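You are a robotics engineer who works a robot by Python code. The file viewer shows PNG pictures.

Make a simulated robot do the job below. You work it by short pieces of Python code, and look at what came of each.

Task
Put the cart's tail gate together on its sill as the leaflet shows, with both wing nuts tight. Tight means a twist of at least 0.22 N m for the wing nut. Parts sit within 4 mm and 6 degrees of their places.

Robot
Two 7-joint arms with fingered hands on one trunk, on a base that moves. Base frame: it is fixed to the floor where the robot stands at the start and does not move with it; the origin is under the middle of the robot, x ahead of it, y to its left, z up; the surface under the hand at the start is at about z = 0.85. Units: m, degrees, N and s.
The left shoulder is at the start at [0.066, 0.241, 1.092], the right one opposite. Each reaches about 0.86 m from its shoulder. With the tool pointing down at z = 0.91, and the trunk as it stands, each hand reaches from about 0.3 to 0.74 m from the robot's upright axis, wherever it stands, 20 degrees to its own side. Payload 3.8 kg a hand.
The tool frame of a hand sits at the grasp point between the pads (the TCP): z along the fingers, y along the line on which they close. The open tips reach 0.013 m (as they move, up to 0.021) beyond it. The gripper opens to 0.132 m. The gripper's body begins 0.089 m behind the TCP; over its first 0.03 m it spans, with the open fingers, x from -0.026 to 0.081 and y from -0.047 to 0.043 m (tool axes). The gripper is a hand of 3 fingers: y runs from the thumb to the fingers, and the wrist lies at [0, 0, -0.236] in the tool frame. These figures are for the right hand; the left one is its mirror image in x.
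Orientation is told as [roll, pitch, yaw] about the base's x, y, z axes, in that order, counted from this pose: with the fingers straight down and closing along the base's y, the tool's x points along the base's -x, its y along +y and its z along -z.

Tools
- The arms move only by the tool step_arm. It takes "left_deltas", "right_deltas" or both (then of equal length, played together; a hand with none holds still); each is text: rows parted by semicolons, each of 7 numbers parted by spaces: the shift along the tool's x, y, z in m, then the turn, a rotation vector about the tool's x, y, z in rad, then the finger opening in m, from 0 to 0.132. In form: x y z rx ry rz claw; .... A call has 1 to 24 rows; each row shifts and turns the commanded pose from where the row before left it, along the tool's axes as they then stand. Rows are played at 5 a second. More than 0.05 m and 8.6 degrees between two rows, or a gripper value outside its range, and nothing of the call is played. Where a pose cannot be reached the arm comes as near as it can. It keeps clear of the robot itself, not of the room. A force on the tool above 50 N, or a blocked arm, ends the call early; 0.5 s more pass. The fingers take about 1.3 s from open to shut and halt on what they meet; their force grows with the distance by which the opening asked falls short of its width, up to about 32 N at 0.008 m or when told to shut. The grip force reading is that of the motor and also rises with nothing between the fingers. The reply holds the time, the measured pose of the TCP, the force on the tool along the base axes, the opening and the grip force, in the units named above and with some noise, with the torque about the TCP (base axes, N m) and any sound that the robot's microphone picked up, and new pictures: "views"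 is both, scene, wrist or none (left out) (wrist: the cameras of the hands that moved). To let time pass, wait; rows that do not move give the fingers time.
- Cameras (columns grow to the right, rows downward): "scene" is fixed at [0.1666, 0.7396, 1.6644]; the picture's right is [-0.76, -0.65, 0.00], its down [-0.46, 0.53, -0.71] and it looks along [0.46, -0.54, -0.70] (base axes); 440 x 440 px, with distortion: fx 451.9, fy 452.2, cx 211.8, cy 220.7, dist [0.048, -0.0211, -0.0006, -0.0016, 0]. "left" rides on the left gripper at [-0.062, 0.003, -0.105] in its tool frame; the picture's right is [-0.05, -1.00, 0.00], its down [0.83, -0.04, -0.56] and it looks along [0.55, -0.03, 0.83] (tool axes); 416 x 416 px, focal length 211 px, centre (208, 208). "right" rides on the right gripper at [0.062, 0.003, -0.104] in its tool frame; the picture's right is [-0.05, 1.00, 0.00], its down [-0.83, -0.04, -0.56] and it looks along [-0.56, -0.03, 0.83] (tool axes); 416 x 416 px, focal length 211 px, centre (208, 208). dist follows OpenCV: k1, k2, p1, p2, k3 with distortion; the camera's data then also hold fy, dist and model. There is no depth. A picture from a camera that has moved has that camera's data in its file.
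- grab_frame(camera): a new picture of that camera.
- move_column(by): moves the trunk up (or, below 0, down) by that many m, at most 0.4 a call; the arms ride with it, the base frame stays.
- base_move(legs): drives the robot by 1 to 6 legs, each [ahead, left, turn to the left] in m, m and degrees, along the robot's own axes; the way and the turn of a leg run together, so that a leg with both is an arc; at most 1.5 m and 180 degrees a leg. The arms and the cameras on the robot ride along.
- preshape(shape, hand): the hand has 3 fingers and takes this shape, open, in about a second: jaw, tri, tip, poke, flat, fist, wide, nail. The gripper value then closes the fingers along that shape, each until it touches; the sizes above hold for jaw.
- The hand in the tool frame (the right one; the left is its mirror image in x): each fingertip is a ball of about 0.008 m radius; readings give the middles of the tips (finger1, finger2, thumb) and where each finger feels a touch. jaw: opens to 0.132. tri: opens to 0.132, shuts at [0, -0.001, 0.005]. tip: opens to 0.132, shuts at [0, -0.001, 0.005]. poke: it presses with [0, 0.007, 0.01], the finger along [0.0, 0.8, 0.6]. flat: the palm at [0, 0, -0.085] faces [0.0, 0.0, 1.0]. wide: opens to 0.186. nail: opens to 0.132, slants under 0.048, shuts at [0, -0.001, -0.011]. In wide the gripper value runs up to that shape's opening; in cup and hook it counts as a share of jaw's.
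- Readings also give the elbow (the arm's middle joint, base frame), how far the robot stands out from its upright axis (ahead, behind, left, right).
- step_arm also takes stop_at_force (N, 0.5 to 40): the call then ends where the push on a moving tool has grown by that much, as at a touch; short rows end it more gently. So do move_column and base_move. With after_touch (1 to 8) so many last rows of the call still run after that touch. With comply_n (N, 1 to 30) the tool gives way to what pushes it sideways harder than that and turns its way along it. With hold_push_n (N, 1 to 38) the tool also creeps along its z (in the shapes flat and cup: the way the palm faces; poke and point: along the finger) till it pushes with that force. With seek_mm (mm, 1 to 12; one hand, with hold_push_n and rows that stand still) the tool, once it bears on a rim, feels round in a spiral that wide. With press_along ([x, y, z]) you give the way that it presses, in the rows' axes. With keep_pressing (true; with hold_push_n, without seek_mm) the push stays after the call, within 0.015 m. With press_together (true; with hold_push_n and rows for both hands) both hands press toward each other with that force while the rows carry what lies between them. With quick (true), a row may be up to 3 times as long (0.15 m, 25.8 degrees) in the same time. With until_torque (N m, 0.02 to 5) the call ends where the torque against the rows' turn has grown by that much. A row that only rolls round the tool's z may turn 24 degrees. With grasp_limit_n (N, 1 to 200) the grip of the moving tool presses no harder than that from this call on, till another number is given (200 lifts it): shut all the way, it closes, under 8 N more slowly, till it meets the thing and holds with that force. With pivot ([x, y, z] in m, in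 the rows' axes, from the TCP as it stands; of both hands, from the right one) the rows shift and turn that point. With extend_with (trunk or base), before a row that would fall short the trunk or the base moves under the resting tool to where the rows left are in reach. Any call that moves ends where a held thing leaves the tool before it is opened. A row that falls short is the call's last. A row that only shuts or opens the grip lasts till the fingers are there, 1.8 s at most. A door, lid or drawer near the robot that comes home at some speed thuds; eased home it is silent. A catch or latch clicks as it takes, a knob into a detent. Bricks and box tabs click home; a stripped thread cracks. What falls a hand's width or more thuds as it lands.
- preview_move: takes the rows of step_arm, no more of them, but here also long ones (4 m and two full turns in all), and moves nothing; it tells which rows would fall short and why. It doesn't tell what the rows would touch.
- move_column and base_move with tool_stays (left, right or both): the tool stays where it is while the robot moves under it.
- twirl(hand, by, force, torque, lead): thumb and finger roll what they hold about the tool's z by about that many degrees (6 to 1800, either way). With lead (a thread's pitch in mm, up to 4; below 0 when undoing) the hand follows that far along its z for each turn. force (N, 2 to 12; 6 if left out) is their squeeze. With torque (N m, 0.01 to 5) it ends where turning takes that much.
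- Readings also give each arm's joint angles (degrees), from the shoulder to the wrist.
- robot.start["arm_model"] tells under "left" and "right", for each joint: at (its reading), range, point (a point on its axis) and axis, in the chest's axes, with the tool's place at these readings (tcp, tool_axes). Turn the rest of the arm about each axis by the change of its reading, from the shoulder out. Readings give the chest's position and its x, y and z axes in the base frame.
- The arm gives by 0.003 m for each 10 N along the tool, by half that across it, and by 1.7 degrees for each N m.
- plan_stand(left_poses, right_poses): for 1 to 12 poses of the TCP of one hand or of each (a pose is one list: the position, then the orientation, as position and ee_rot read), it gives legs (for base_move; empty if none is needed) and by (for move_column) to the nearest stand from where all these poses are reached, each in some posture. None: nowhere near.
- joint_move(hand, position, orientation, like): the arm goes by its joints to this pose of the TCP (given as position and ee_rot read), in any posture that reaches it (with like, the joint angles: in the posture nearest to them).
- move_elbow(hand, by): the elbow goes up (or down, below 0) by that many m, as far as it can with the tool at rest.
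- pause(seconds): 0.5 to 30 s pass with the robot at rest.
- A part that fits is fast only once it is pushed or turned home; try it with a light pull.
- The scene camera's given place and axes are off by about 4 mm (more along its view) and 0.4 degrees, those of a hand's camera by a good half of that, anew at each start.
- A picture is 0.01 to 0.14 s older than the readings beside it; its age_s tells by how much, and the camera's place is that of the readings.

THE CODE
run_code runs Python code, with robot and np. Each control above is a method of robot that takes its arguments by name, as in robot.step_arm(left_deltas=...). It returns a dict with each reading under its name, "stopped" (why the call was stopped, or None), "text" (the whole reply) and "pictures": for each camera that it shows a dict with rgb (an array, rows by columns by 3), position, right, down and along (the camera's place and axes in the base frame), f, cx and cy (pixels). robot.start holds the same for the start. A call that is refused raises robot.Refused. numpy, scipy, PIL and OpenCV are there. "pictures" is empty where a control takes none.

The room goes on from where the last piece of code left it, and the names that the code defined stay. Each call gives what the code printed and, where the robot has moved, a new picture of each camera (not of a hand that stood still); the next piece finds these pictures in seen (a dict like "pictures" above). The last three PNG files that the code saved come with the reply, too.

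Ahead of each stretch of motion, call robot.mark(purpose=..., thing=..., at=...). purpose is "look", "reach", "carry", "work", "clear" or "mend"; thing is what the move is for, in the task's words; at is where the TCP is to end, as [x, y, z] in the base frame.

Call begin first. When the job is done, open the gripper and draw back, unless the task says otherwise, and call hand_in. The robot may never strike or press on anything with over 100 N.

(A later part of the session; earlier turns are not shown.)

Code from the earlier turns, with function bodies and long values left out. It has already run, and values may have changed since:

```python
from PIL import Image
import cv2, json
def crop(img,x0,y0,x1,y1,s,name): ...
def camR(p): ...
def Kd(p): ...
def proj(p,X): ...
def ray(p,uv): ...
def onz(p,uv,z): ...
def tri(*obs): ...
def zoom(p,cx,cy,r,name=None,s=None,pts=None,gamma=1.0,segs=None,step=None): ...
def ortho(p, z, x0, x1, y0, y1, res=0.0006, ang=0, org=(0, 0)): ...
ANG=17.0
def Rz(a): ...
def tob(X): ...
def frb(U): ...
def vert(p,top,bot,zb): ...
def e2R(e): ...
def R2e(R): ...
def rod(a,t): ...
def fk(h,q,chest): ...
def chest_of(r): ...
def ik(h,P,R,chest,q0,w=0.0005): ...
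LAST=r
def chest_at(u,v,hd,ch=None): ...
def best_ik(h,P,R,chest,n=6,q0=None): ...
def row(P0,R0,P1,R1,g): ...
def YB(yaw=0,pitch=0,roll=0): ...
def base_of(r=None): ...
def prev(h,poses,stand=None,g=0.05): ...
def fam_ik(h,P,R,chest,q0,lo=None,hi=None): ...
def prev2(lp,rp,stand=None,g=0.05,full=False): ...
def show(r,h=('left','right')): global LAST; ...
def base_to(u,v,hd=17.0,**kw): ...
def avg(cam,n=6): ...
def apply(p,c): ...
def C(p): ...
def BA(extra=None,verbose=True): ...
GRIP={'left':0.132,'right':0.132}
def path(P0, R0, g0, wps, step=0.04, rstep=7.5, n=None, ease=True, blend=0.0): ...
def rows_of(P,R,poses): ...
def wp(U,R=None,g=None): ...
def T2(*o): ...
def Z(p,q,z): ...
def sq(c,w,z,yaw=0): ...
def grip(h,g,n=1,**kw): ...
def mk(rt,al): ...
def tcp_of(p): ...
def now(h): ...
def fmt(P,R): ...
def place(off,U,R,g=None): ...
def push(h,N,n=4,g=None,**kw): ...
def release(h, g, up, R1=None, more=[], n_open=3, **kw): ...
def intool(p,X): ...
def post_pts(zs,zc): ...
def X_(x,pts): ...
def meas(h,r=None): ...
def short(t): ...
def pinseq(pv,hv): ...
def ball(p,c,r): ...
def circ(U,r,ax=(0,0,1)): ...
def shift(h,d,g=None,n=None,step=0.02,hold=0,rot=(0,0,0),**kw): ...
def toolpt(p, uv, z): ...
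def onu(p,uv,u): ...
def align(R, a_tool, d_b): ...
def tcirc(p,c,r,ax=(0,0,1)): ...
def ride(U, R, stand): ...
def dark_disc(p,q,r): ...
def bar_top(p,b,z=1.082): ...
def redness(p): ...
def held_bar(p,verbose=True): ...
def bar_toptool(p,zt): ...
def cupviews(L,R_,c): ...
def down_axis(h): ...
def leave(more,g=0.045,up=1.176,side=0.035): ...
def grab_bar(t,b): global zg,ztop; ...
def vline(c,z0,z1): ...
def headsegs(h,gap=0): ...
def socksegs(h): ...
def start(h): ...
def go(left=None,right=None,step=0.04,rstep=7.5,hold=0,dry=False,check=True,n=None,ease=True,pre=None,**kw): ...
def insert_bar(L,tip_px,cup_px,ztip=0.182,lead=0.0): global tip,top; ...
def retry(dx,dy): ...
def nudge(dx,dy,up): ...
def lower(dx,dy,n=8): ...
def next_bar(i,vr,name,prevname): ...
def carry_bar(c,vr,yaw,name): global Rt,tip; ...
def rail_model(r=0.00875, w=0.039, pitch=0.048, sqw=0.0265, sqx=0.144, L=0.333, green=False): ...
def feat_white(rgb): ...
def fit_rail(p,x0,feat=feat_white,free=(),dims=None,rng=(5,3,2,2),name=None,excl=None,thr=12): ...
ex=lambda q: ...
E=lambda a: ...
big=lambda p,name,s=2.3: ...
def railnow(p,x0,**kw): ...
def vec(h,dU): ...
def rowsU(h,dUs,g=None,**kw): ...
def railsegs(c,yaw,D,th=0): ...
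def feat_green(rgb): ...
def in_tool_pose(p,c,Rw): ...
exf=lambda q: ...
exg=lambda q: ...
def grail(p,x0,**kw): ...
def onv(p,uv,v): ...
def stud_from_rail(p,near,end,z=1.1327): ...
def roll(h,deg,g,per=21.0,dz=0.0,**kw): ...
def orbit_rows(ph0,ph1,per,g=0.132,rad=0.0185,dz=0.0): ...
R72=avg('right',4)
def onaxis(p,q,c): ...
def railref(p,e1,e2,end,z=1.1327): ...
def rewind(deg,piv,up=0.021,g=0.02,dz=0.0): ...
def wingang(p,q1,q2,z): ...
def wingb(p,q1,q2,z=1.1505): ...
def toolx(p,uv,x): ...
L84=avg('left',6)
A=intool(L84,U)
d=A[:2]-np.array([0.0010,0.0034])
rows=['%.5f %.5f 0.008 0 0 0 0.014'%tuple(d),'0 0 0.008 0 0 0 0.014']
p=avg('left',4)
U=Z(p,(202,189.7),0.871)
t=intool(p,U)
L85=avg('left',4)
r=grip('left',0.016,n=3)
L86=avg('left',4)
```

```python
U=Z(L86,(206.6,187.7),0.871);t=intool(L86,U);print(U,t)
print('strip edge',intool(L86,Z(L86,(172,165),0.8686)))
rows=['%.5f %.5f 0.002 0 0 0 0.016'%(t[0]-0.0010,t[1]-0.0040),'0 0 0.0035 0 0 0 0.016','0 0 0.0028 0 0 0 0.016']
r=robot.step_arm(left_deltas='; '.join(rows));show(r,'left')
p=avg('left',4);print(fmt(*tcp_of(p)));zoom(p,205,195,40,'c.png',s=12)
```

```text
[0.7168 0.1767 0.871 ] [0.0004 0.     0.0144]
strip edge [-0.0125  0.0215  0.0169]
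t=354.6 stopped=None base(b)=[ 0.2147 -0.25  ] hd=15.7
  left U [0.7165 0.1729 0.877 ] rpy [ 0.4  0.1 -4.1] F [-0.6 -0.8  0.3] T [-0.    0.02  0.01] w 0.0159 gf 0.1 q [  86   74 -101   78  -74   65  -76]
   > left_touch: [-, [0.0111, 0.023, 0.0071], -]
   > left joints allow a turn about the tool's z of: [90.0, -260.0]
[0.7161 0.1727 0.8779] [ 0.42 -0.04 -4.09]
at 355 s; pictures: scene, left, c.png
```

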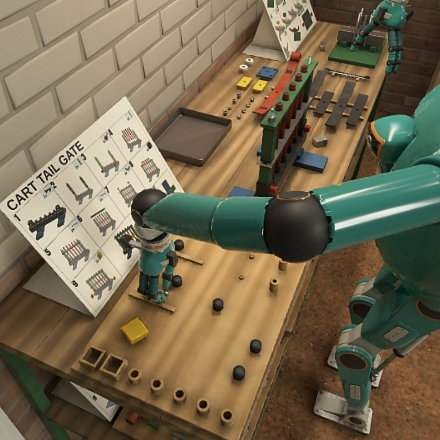

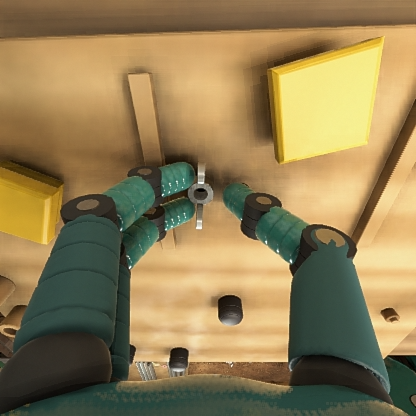

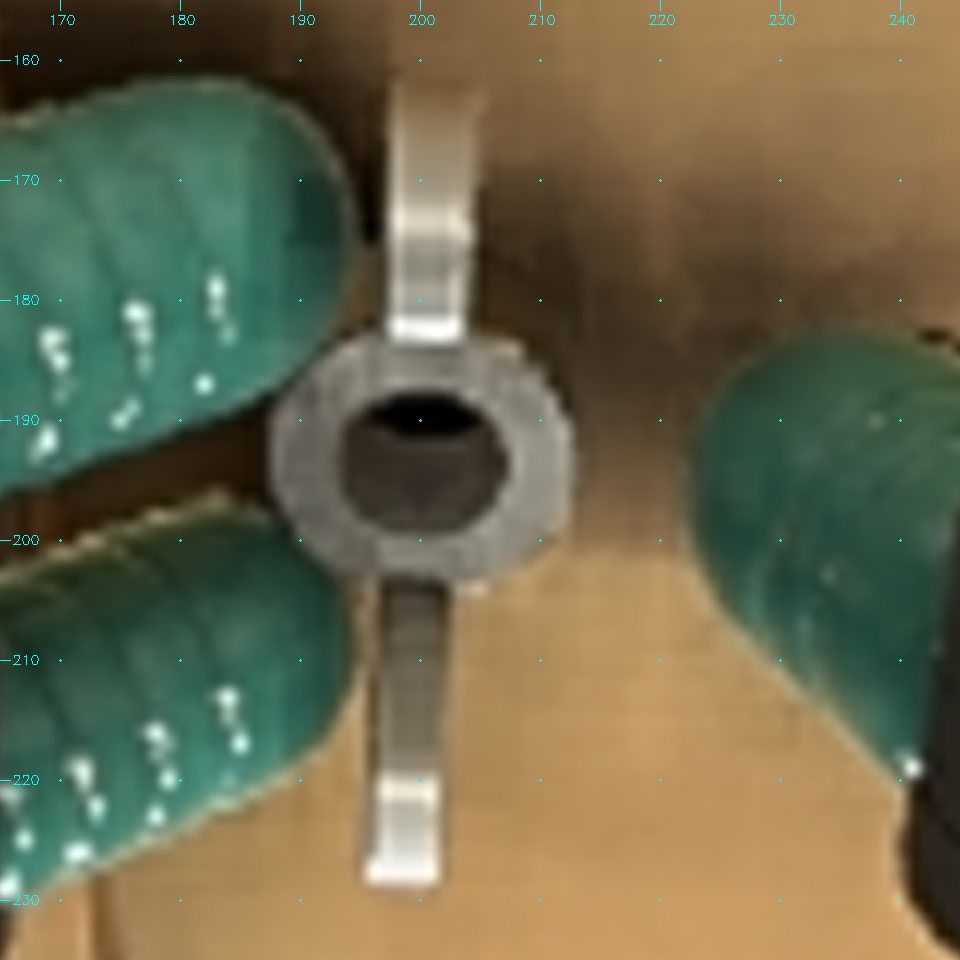

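```python
rows=['0 0.0008 0.0012 0 0 0 0']+['0 0 0 0 0 0 0']*2
r=robot.step_arm(left_deltas='; '.join(rows),grasp_limit_n=6);GRIP['left']=0;show(r,'left');print(r['left_fingertips'])
L87=avg('left',4);print(fmt(*tcp_of(L87)));zoom(L87,208,198,40,'b.png',s=12)
```

```text
t=355.7 stopped=None base(b)=[ 0.2147 -0.25  ] hd=15.7
  left U [0.7163 0.1729 0.8764] rpy [ 0.4  0.1 -4.1] F [-0.5 -0.2  0.4] T [-0.03  0.02  0.02] w 0.0086 gf 5.9 q [  86   74 -101   78  -74   64  -76]
   > left_mean force: [0.14, 0.56, 1.53]
   > left_touch: [[-0.0082, 0.0066, 0.0042], [0.008, 0.0068, 0.005], [0.0005, -0.0053, 0.004]]
   > right_mean force: [0.18, 0.11, -0.1]
   > left joints allow a turn about the tool's z of: [90.0, -260.0]
[[-0.0118, 0.011, 0.0048], [0.0125, 0.0113, 0.0048], [0.0005, -0.0122, 0.0034]]
[0.717  0.1736 0.8775] [ 0.42 -0.16 -4.13]
at 356 s; pictures: scene, left, b.png
```

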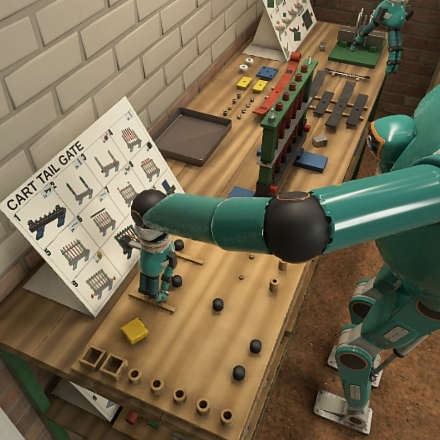

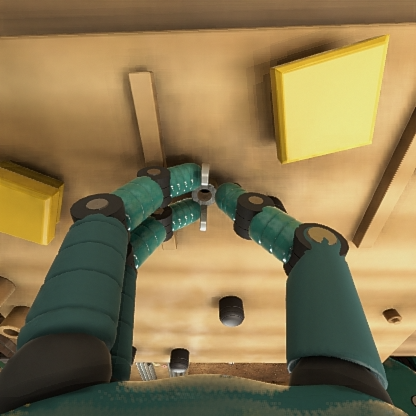

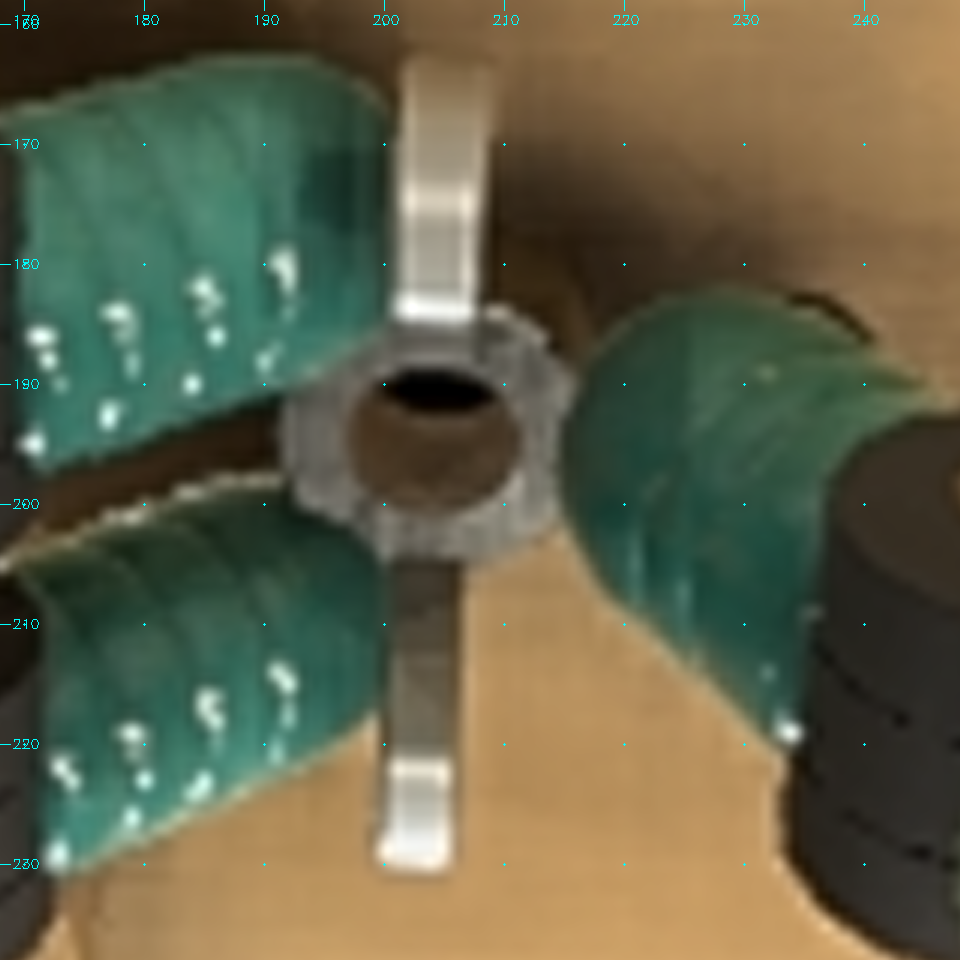

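```python
nt=toolpt(L87,(204.2,194.7),0.006);offb=nt+[0,0,0.0093];print(nt)
studR=np.array([0.6050,-0.4475])
for y0 in (170,180,195):
    poses=[(frb([0.66,-0.1,1.2]),YB(60)),(frb([0.62,-0.3,1.2]),YB(140)),(frb([*studR,1.172]),YB(y0)),(frb([*studR,1.15]),YB(y0))]+[(frb([*studR,1.15]),YB(y0-a)) for a in (90,180,270,330,360)]+[(frb([*studR,1.171]),YB(y0-360))]
    print(y0,short(prev2(poses,None)),'|',short(prev2(poses,None,stand=(0.2147,-0.30,15.7))))
W=[wp([0.716,0.173,0.915],YB(-2)),wp([0.70,0.12,1.08],YB(35)),wp([0.66,-0.08,1.195],YB(85)),wp([0.625,-0.28,1.20],YB(130)),wp([0.607,-0.425,1.19],YB(168)),place(offb,[*studR,1.156],YB(180))]
pl=go(left=W,step=0.047,rstep=8.5,dry=True)
for P,R,g in pl['left']: print(tob(P).round(3),round(R2e(Rz(-ANG)@R)[2]),end='; ')
```

```text
[0.0007 0.0014 0.006 ]
170 9,10:joint 7 at its end  | 9,10:joint 7 at its end 
180 9,10:joint 7 at its end  | 9,10:joint 7 at its end 
195 9,10:joint 7 at its end  | 10:joint 6, 7 at its end 
24 rows; preview: every row is in reach
[0.716 0.173 0.9  ] -3; [0.715 0.171 0.943] 4; [0.712 0.162 0.984] 12; [0.708 0.15  1.022] 20; [0.704 0.134 1.056] 28; [0.699 0.117 1.084] 36; [0.694 0.094 1.11 ] 45; [0.688 0.064 1.135] 53; [0.681 0.029 1.158] 61; [ 0.673 -0.009  1.177] 69; [ 0.666 -0.047  1.19 ] 77; [ 0.66  -0.083  1.195] 86; [ 0.653 -0.118  1.197] 94; [ 0.646 -0.156  1.198] 102; [ 0.639 -0.193  1.199] 110; [ 0.633 -0.23   1.2  ] 118; [ 0.627 -0.266  1.2  ] 127; [ 0.622 -0.3    1.2  ] 135; [ 0.618 -0.336  1.199] 143; [ 0.613 -0.37   1.197] 151; [ 0.61  -0.401  1.194] 159; [ 0.607 -0.424  1.19 ] 168; [ 0.605 -0.44   1.179] 176; [ 0.604 -0.446  1.171] 180;
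at 356 s; pictures: scene
```

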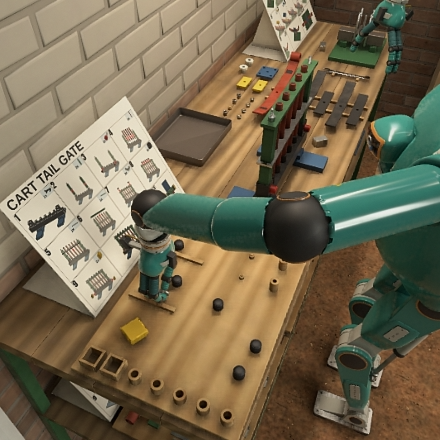

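```python
for y0 in (199,203,207,212):
    poses=[(frb([0.66,-0.1,1.2]),YB(60)),(frb([0.62,-0.3,1.2]),YB(140)),(frb([*studR,1.172]),YB(y0)),(frb([*studR,1.15]),YB(y0))]+[(frb([*studR,1.15]),YB(y0-a)) for a in (90,180,270,330,360)]+[(frb([*studR,1.171]),YB(y0-360))]+[(frb([*studR,1.171]),YB(y0-a)) for a in (270,180,90,0)]
    print(y0,short(prev2(poses,None)),'|',short(prev2(poses,None,stand=(0.2147,-0.30,15.7))),'|',short(prev2(poses,None,stand=(0.2147,-0.38,15.7))))
```

```text
199 10:joint 7 at its end  | OK | OK
203 10:joint 7 at its end  | OK | OK
207 OK | OK | OK
212 OK | OK | OK
at 356 s; pictures: scene
```

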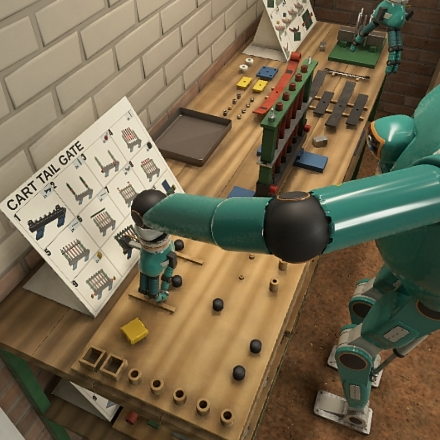

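```python
robot.mark(purpose="carry",thing="wing nut",at=[float(a) for a in frb([*studR,1.153])])
W=[wp([0.716,0.173,0.915],YB(-2)),wp([0.70,0.12,1.08],YB(42)),wp([0.66,-0.08,1.195],YB(100)),wp([0.625,-0.28,1.20],YB(153)),wp([0.607,-0.425,1.19],YB(197)),place(offb,[*studR,1.1555],YB(210))]
r=go(left=W,step=0.047,rstep=10,quick=True,hold=1)
print(r['left_fingertips'],r.get('left_touch'))
L88=avg('left',6);print(fmt(*tcp_of(L88)))
big(L88,'a.png');zoom(L88,200,180,50,'b.png',s=10,gamma=0.6)
```

```text
t=361.7 stopped=None base(b)=[ 0.2147 -0.25  ] hd=15.7
  left U [ 0.606  -0.4449  1.1678] rpy [   0.    -0.3 -150. ] F [-0.   0.5  0. ] T [-0.    0.03 -0.05] w 0.0085 gf 5.9 q [ 148    0 -126   44  -10   86  173]
   > left_touch: [[-0.0074, 0.0064, 0.0052], [0.008, 0.0059, 0.0056], [0.0005, -0.0059, 0.0039]]
   > left joints allow a turn about the tool's z of: [360.0, 0.0]
   now left [ 0.6052 -0.4472  1.1686] [   0.07   -0.28 -150.05] err mm [ 1.5 -0.6 -2.2]
[[-0.0118, 0.011, 0.0048], [0.0125, 0.0113, 0.0048], [0.0005, -0.0122, 0.0034]] [[-0.0074, 0.0064, 0.0052], [0.008, 0.0059, 0.0056], [0.0005, -0.0059, 0.0039]]
[ 0.6052 -0.4472  1.1686] [   0.07   -0.28 -150.05]
at 362 s; pictures: scene, left, a.png, b.png
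```

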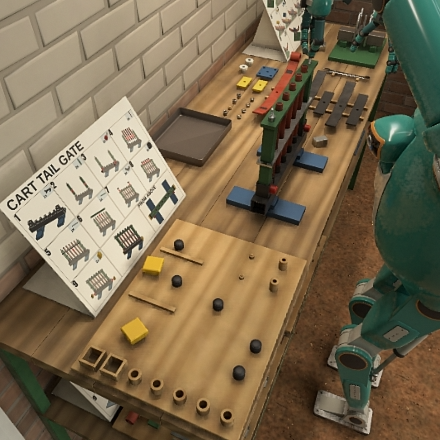

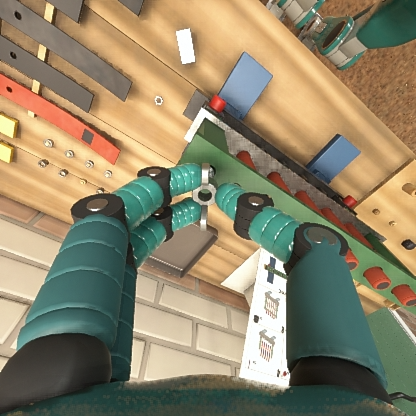

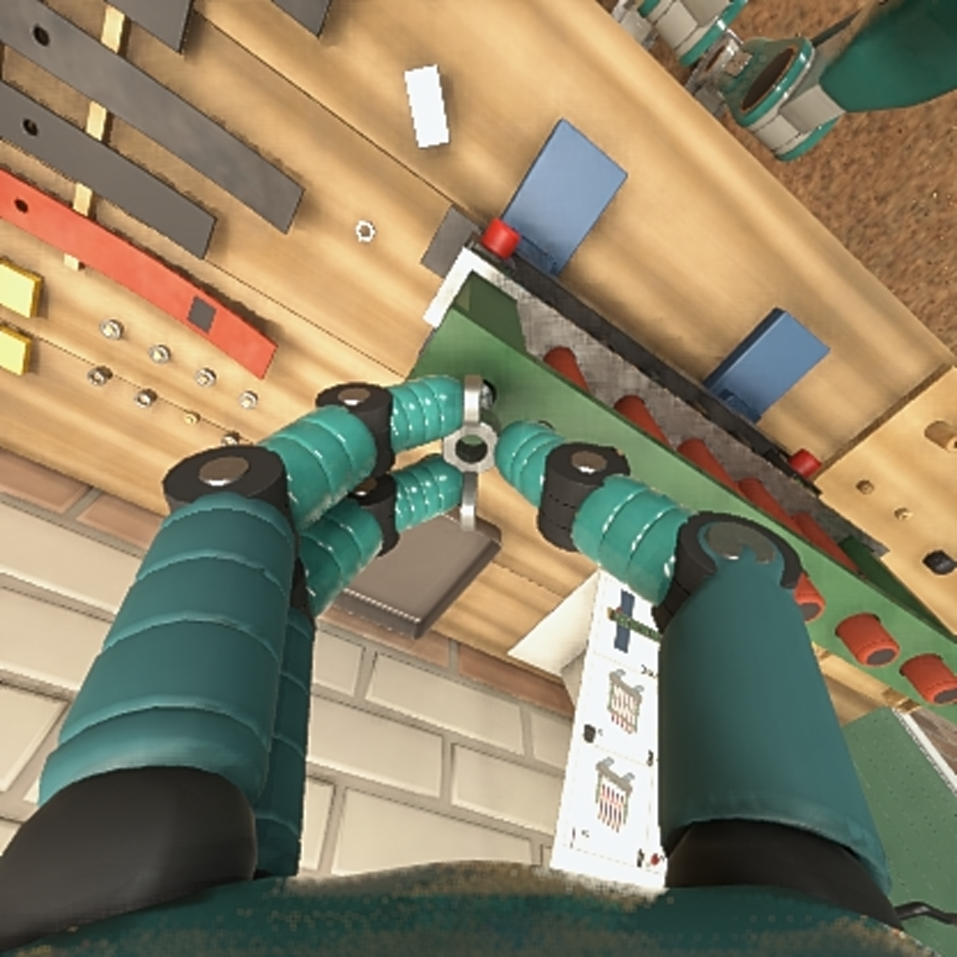

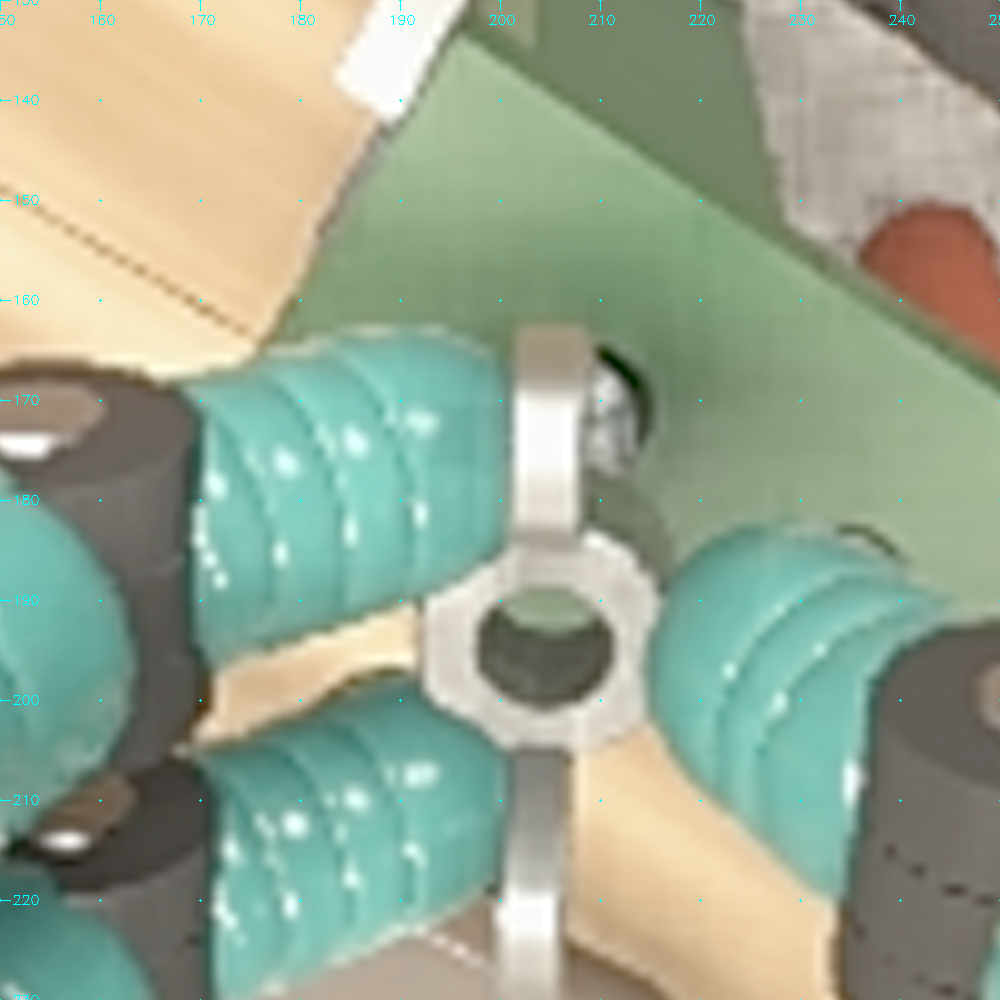

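```python
zr=1.1327
a=np.mean([Z(L88,q,zr)[0] for q in [(200,136.5),(225,153),(248,168)]]);e=np.mean([Z(L88,q,zr)[1] for q in [(192,139.5),(180,161)]])
print('from edges',a+0.0168,e+0.02145,'stud base',Z(L88,(208.3,171.7),zr))
nt=toolpt(L88,(204.5,194.7),0.006);nb=nt+[0,0,0.0093];P,R=tcp_of(L88);print('nut bottom',tob(P+R@nb))
st=Z(L88,(208.3,171.7),zr)[:2]
zoom(C(L88),206,180,25,'b.png',s=19,gamma=0.6,segs=[circ([*st,zr],0.004),circ([*st,1.1505],0.003),tcirc(L88,nb,0.0041),tcirc(L88,nb,0.0076)])
```

```text
from edges 0.6030772844773621 -0.44640064162382503 stud base [ 0.6038 -0.4469  1.1327]
nut bottom [ 0.6063 -0.448   1.1533]
at 362 s; pictures: b.png
```

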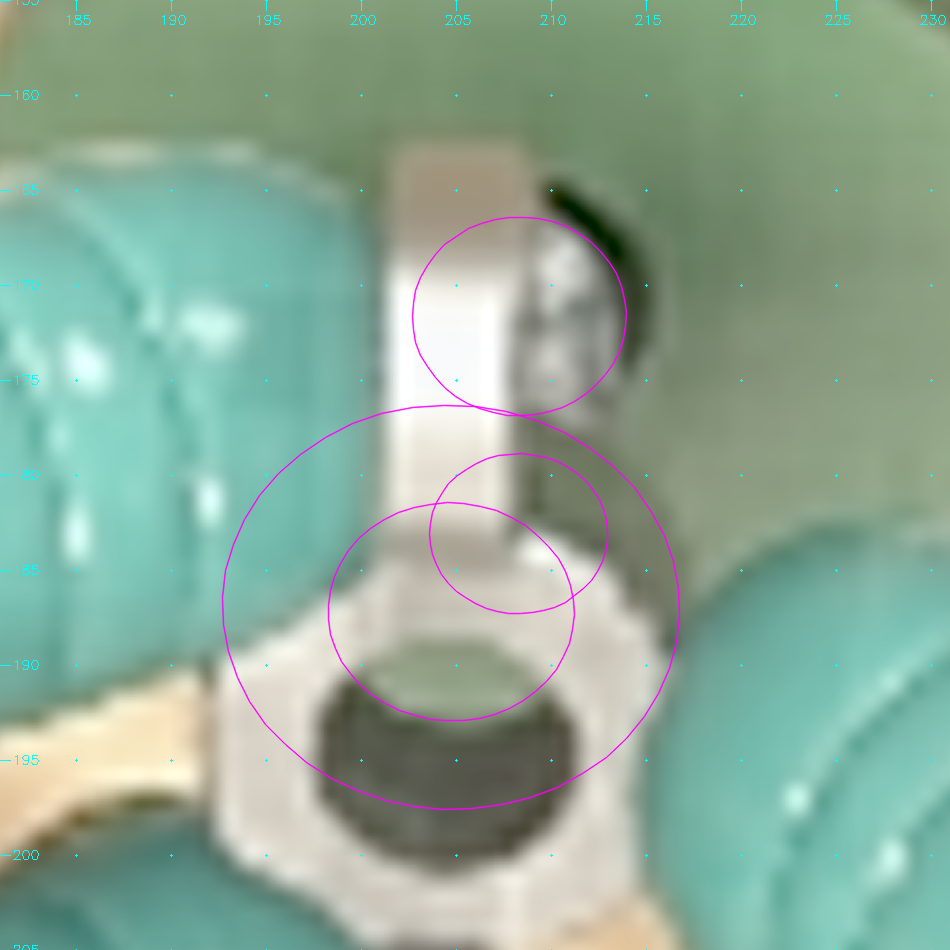

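```python
r=rowsU('left',[[-0.0025,0.0011,-0.0008]])
L89=avg('left',6);P,R=tcp_of(L89);print('nut bottom',tob(P+R@nb))
zoom(C(L89),206,180,25,'b.png',s=19,gamma=0.6,segs=[circ([*st,zr],0.004),circ([*st,1.1505],0.003),tcirc(L89,nb,0.0041)])
zoom(C(L89),200,160,35,'a.png',s=13,gamma=0.6,segs=[frb([[a,-0.40,zr],[a,e,zr],[a+0.0336,e,zr]])])
```

```text
t=362.3 stopped=None base(b)=[ 0.2147 -0.25  ] hd=15.7
  left U [ 0.6015 -0.4444  1.167 ] rpy [   0.    -0.3 -150. ] F [-0.3 -0.1 -0.3] T [-0.02 -0.    0.05] w 0.0085 gf 5.5 q [ 149    0 -126   46  -10   85  173]
   > left_touch: [[-0.0079, 0.0074, 0.005], [0.0083, 0.0056, 0.005], [0.0003, -0.0061, 0.0037]]
   > left joints allow a turn about the tool's z of: [360.0, -10.0]
   now [ 0.6037 -0.4447  1.1679] [   0.13   -0.28 -150.02]
nut bottom [ 0.6049 -0.4455  1.1526]
at 362 s; pictures: scene, left, b.png, a.png
```

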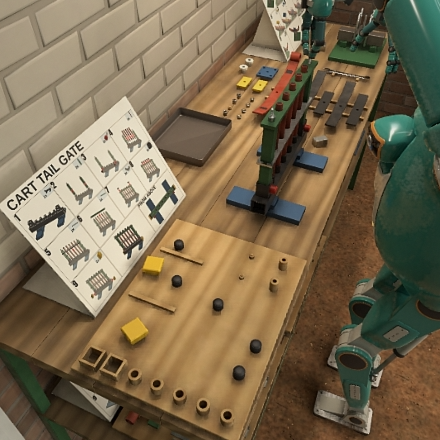

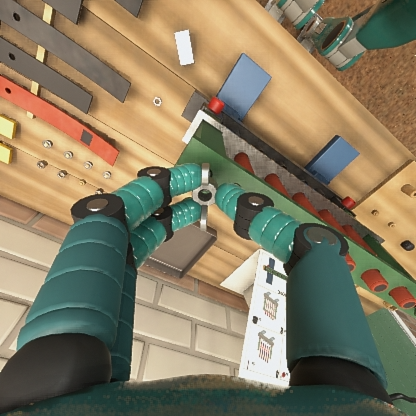

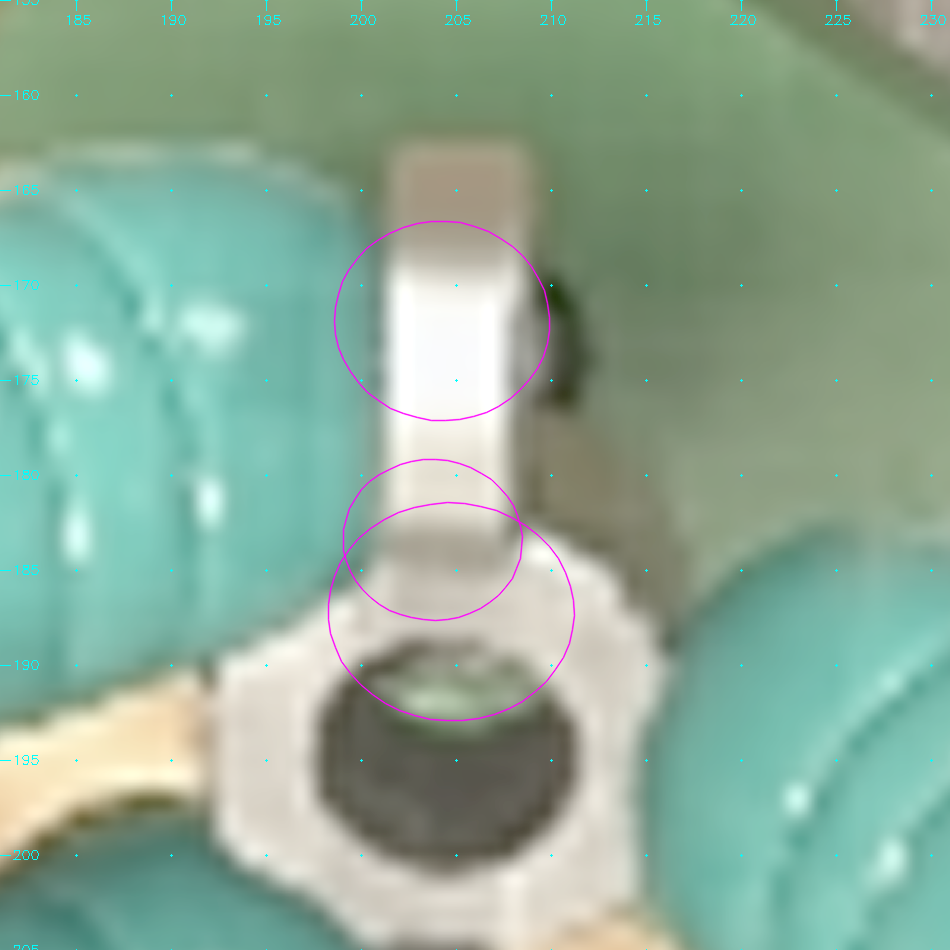

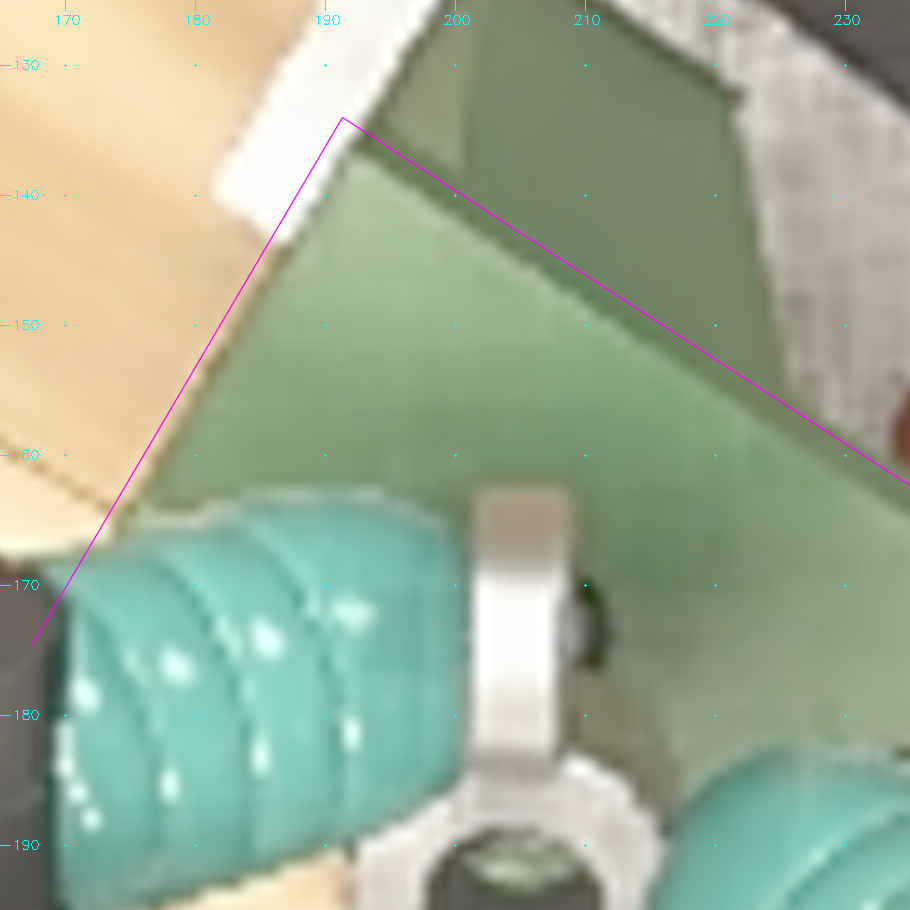

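```python
robot.mark(purpose="work",thing="wing nut",at=[float(a) for a in frb([0.604,-0.446,1.147])])
r=rowsU('left',[[0,0,-0.002]]*4+[[0,0,0]]*5,hold_push_n=2.5)
L90=avg('left',4);P,R=tcp_of(L90);print('nut bottom',tob(P+R@nb))
zoom(L90,206,190,30,'b.png',s=16,gamma=0.6)
```

```text
t=364.3 stopped=None base(b)=[ 0.2147 -0.25  ] hd=15.7
  left U [ 0.6032 -0.4445  1.1542] rpy [   0.1   -0.3 -150. ] F [ 0.9 -0.6  2.6] T [-0.03 -0.    0.02] w 0.0085 gf 6.2 q [ 148    0 -126   48  -10   82  173]
   > left_mean force: [0.41, -0.09, 0.81]
   > left_touch: [[-0.0079, 0.0065, 0.0053], [0.0084, 0.0058, 0.0052], [-0.0001, -0.0062, 0.0036]]
   > right_mean force: [-0.08, 0.12, -0.33]
   > left joints allow a turn about the tool's z of: [360.0, -10.0]
   now [ 0.6037 -0.4461  1.1531] [   0.2    -0.34 -149.97]
nut bottom [ 0.6049 -0.4469  1.1378]
at 364 s; pictures: scene, left, b.png
```

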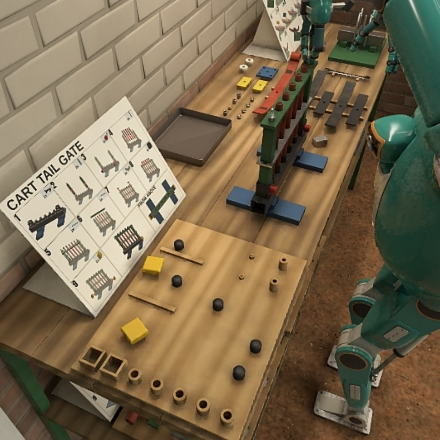

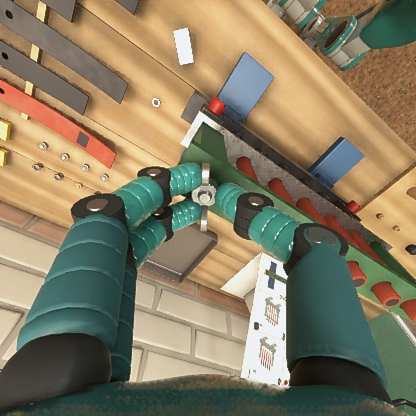

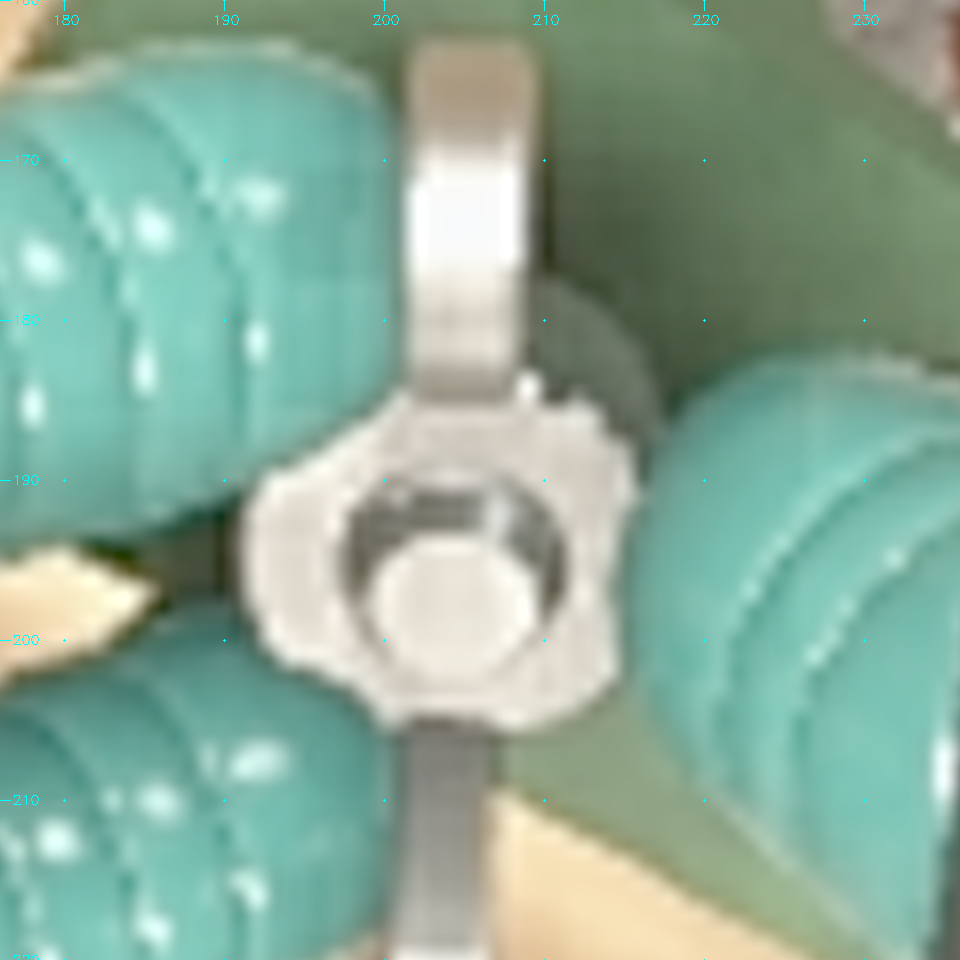

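```python
pivA=[0.0004,0.002,0.0]
r=roll('left',360,0.0,per=22.5,pivot=pivA,hold_push_n=2,until_torque=0.14)
L91=avg('left',4);zoom(L91,206,190,30,'a.png',s=16,gamma=0.6)
if r['stopped'] is None:
    r=rewind(360,pivA,up=0.02,dz=-0.0005)
    p=avg('left',4);zoom(p,206,190,30,'b.png',s=16,gamma=0.6)
```

```text
t=368.6 stopped=None base(b)=[ 0.2147 -0.25  ] hd=15.7
  left U [ 0.604  -0.4439  1.1527] rpy [   0.2    0.1 -150.1] F [1.7 0.  1. ] T [-0.04  0.01  0.05] w 0.007 gf 5.4 q [ 124    5  -72   49  -69   99 -166]
   > left_touch: [[-0.0105, 0.0073, 0.0063], [0.0058, 0.0068, 0.0045], [-0.0021, -0.0056, 0.0045]]
   > left joints allow a turn about the tool's z of: [0.0, -360.0]
   now [ 0.6037 -0.4454  1.1517] [   0.3    -0.12 -150.01]
t=374.2 stopped=None base(b)=[ 0.2147 -0.25  ] hd=15.7
  left U [ 0.6038 -0.446   1.1526] rpy [   0.2    0.  -150.1] F [ 0.  -0.3  1.3] T [-0.   -0.04 -0.02] w 0.0208 gf 0.0 q [ 150    1 -128   49   -9   82  173]
   > left_touch: [[-0.0053, 0.0236, 0.0012], [0.0086, 0.0136, 0.0051], -]
   > left joints allow a turn about the tool's z of: [360.0, -10.0]
   now [ 0.6036 -0.4469  1.1519] [   0.25   -0.37 -150.04]
at 374 s; pictures: scene, right, left, a.png, b.png
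```

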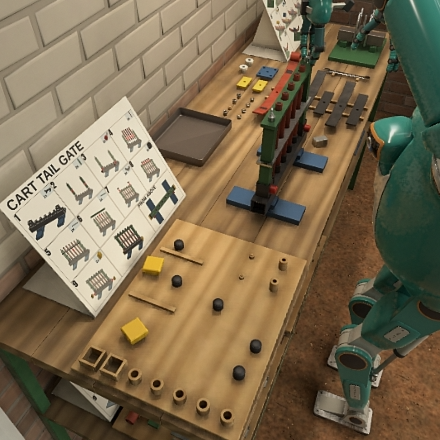

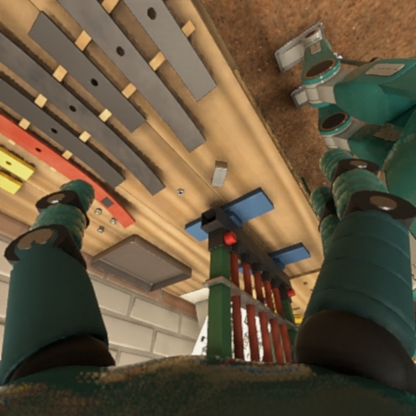

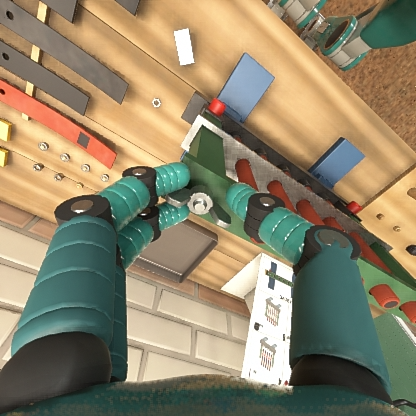

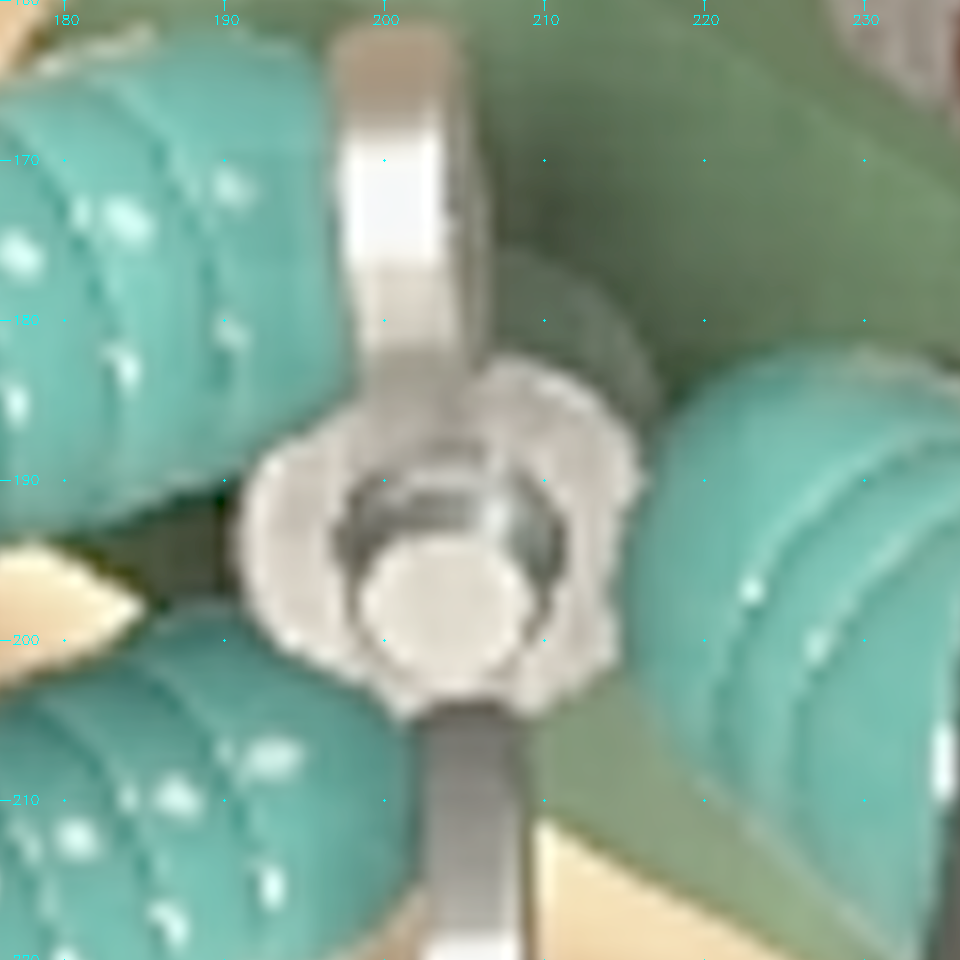

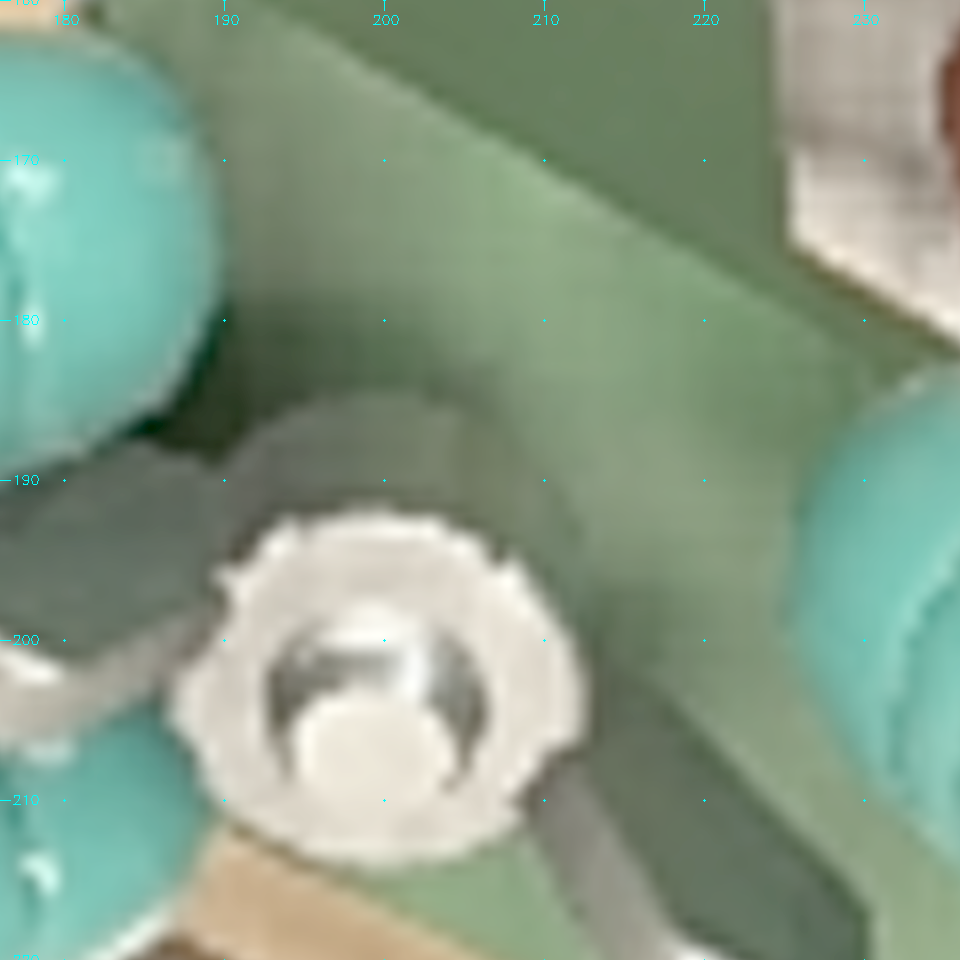

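```python
show(LAST);print(LAST['left_fingertips'],LAST['text'].split('\n')[-6:])
L92=avg('left',6);S92=avg('scene',6);R92=avg('right',4)
zoom(L92,205,195,50,'a.png',s=10,gamma=0.6);zoom(S92,290,100,70,'b.png',s=7,gamma=0.7)
Image.fromarray(cv2.resize(np.hstack([R72['rgb'][150:380,160:320],R92['rgb'][150:380,160:320]]),None,fx=3.5,fy=3.5,interpolation=cv2.INTER_CUBIC)).save('c.png')
print(fmt(*tcp_of(R72)),fmt(*tcp_of(R92)))
```

```text
t=374.2 stopped=None base(b)=[ 0.2147 -0.25  ] hd=15.7
  left U [ 0.6038 -0.446   1.1526] rpy [   0.2    0.  -150.1] F [ 0.  -0.3  1.3] T [-0.   -0.04 -0.02] w 0.0208 gf 0.0 q [ 150    1 -128   49   -9   82  173]
  right U [ 0.4719 -0.6565  1.0867] rpy [ -1.6 -11.6  55.8] F [-0.7  0.3  0.2] T [ 0.01 -0.   -0.02] w 0.1293 gf 0.1 q [ -13   88   48  126  110 -102 -111]
   > left_touch: [[-0.0053, 0.0236, 0.0012], [0.0086, 0.0136, 0.0051], -]
   > left joints allow a turn about the tool's z of: [360.0, -10.0]
[[-0.0125, 0.0183, 0.0061], [0.0125, 0.018, 0.0041], [-0.0002, -0.0191, 0.0037]] ["left joints allow a turn about the tool's z of: [360.0, -10.0]", 'trunk travel left (down, up): [-0.484, -0.003]', 'robot x, y, heading: [0.2784, -0.1763, 15.7]', 'stands out: [0.446, 0.28, 0.313, 0.633]', 'chest position: [0.2598, -0.1832, 1.1834]', 'chest axes: [[0.9553, 0.2694, -0.1217], [-0.2714, 0.9625, 0.0002], [0.1172, 0.0328, 0.9926]]']
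[ 0.4713 -0.6565  1.0768] [ -0.46 -10.75  55.44] [ 0.4693 -0.6569  1.086 ] [ -1.5  -11.46  55.73]
at 374 s; pictures: a.png, b.png, c.png
```

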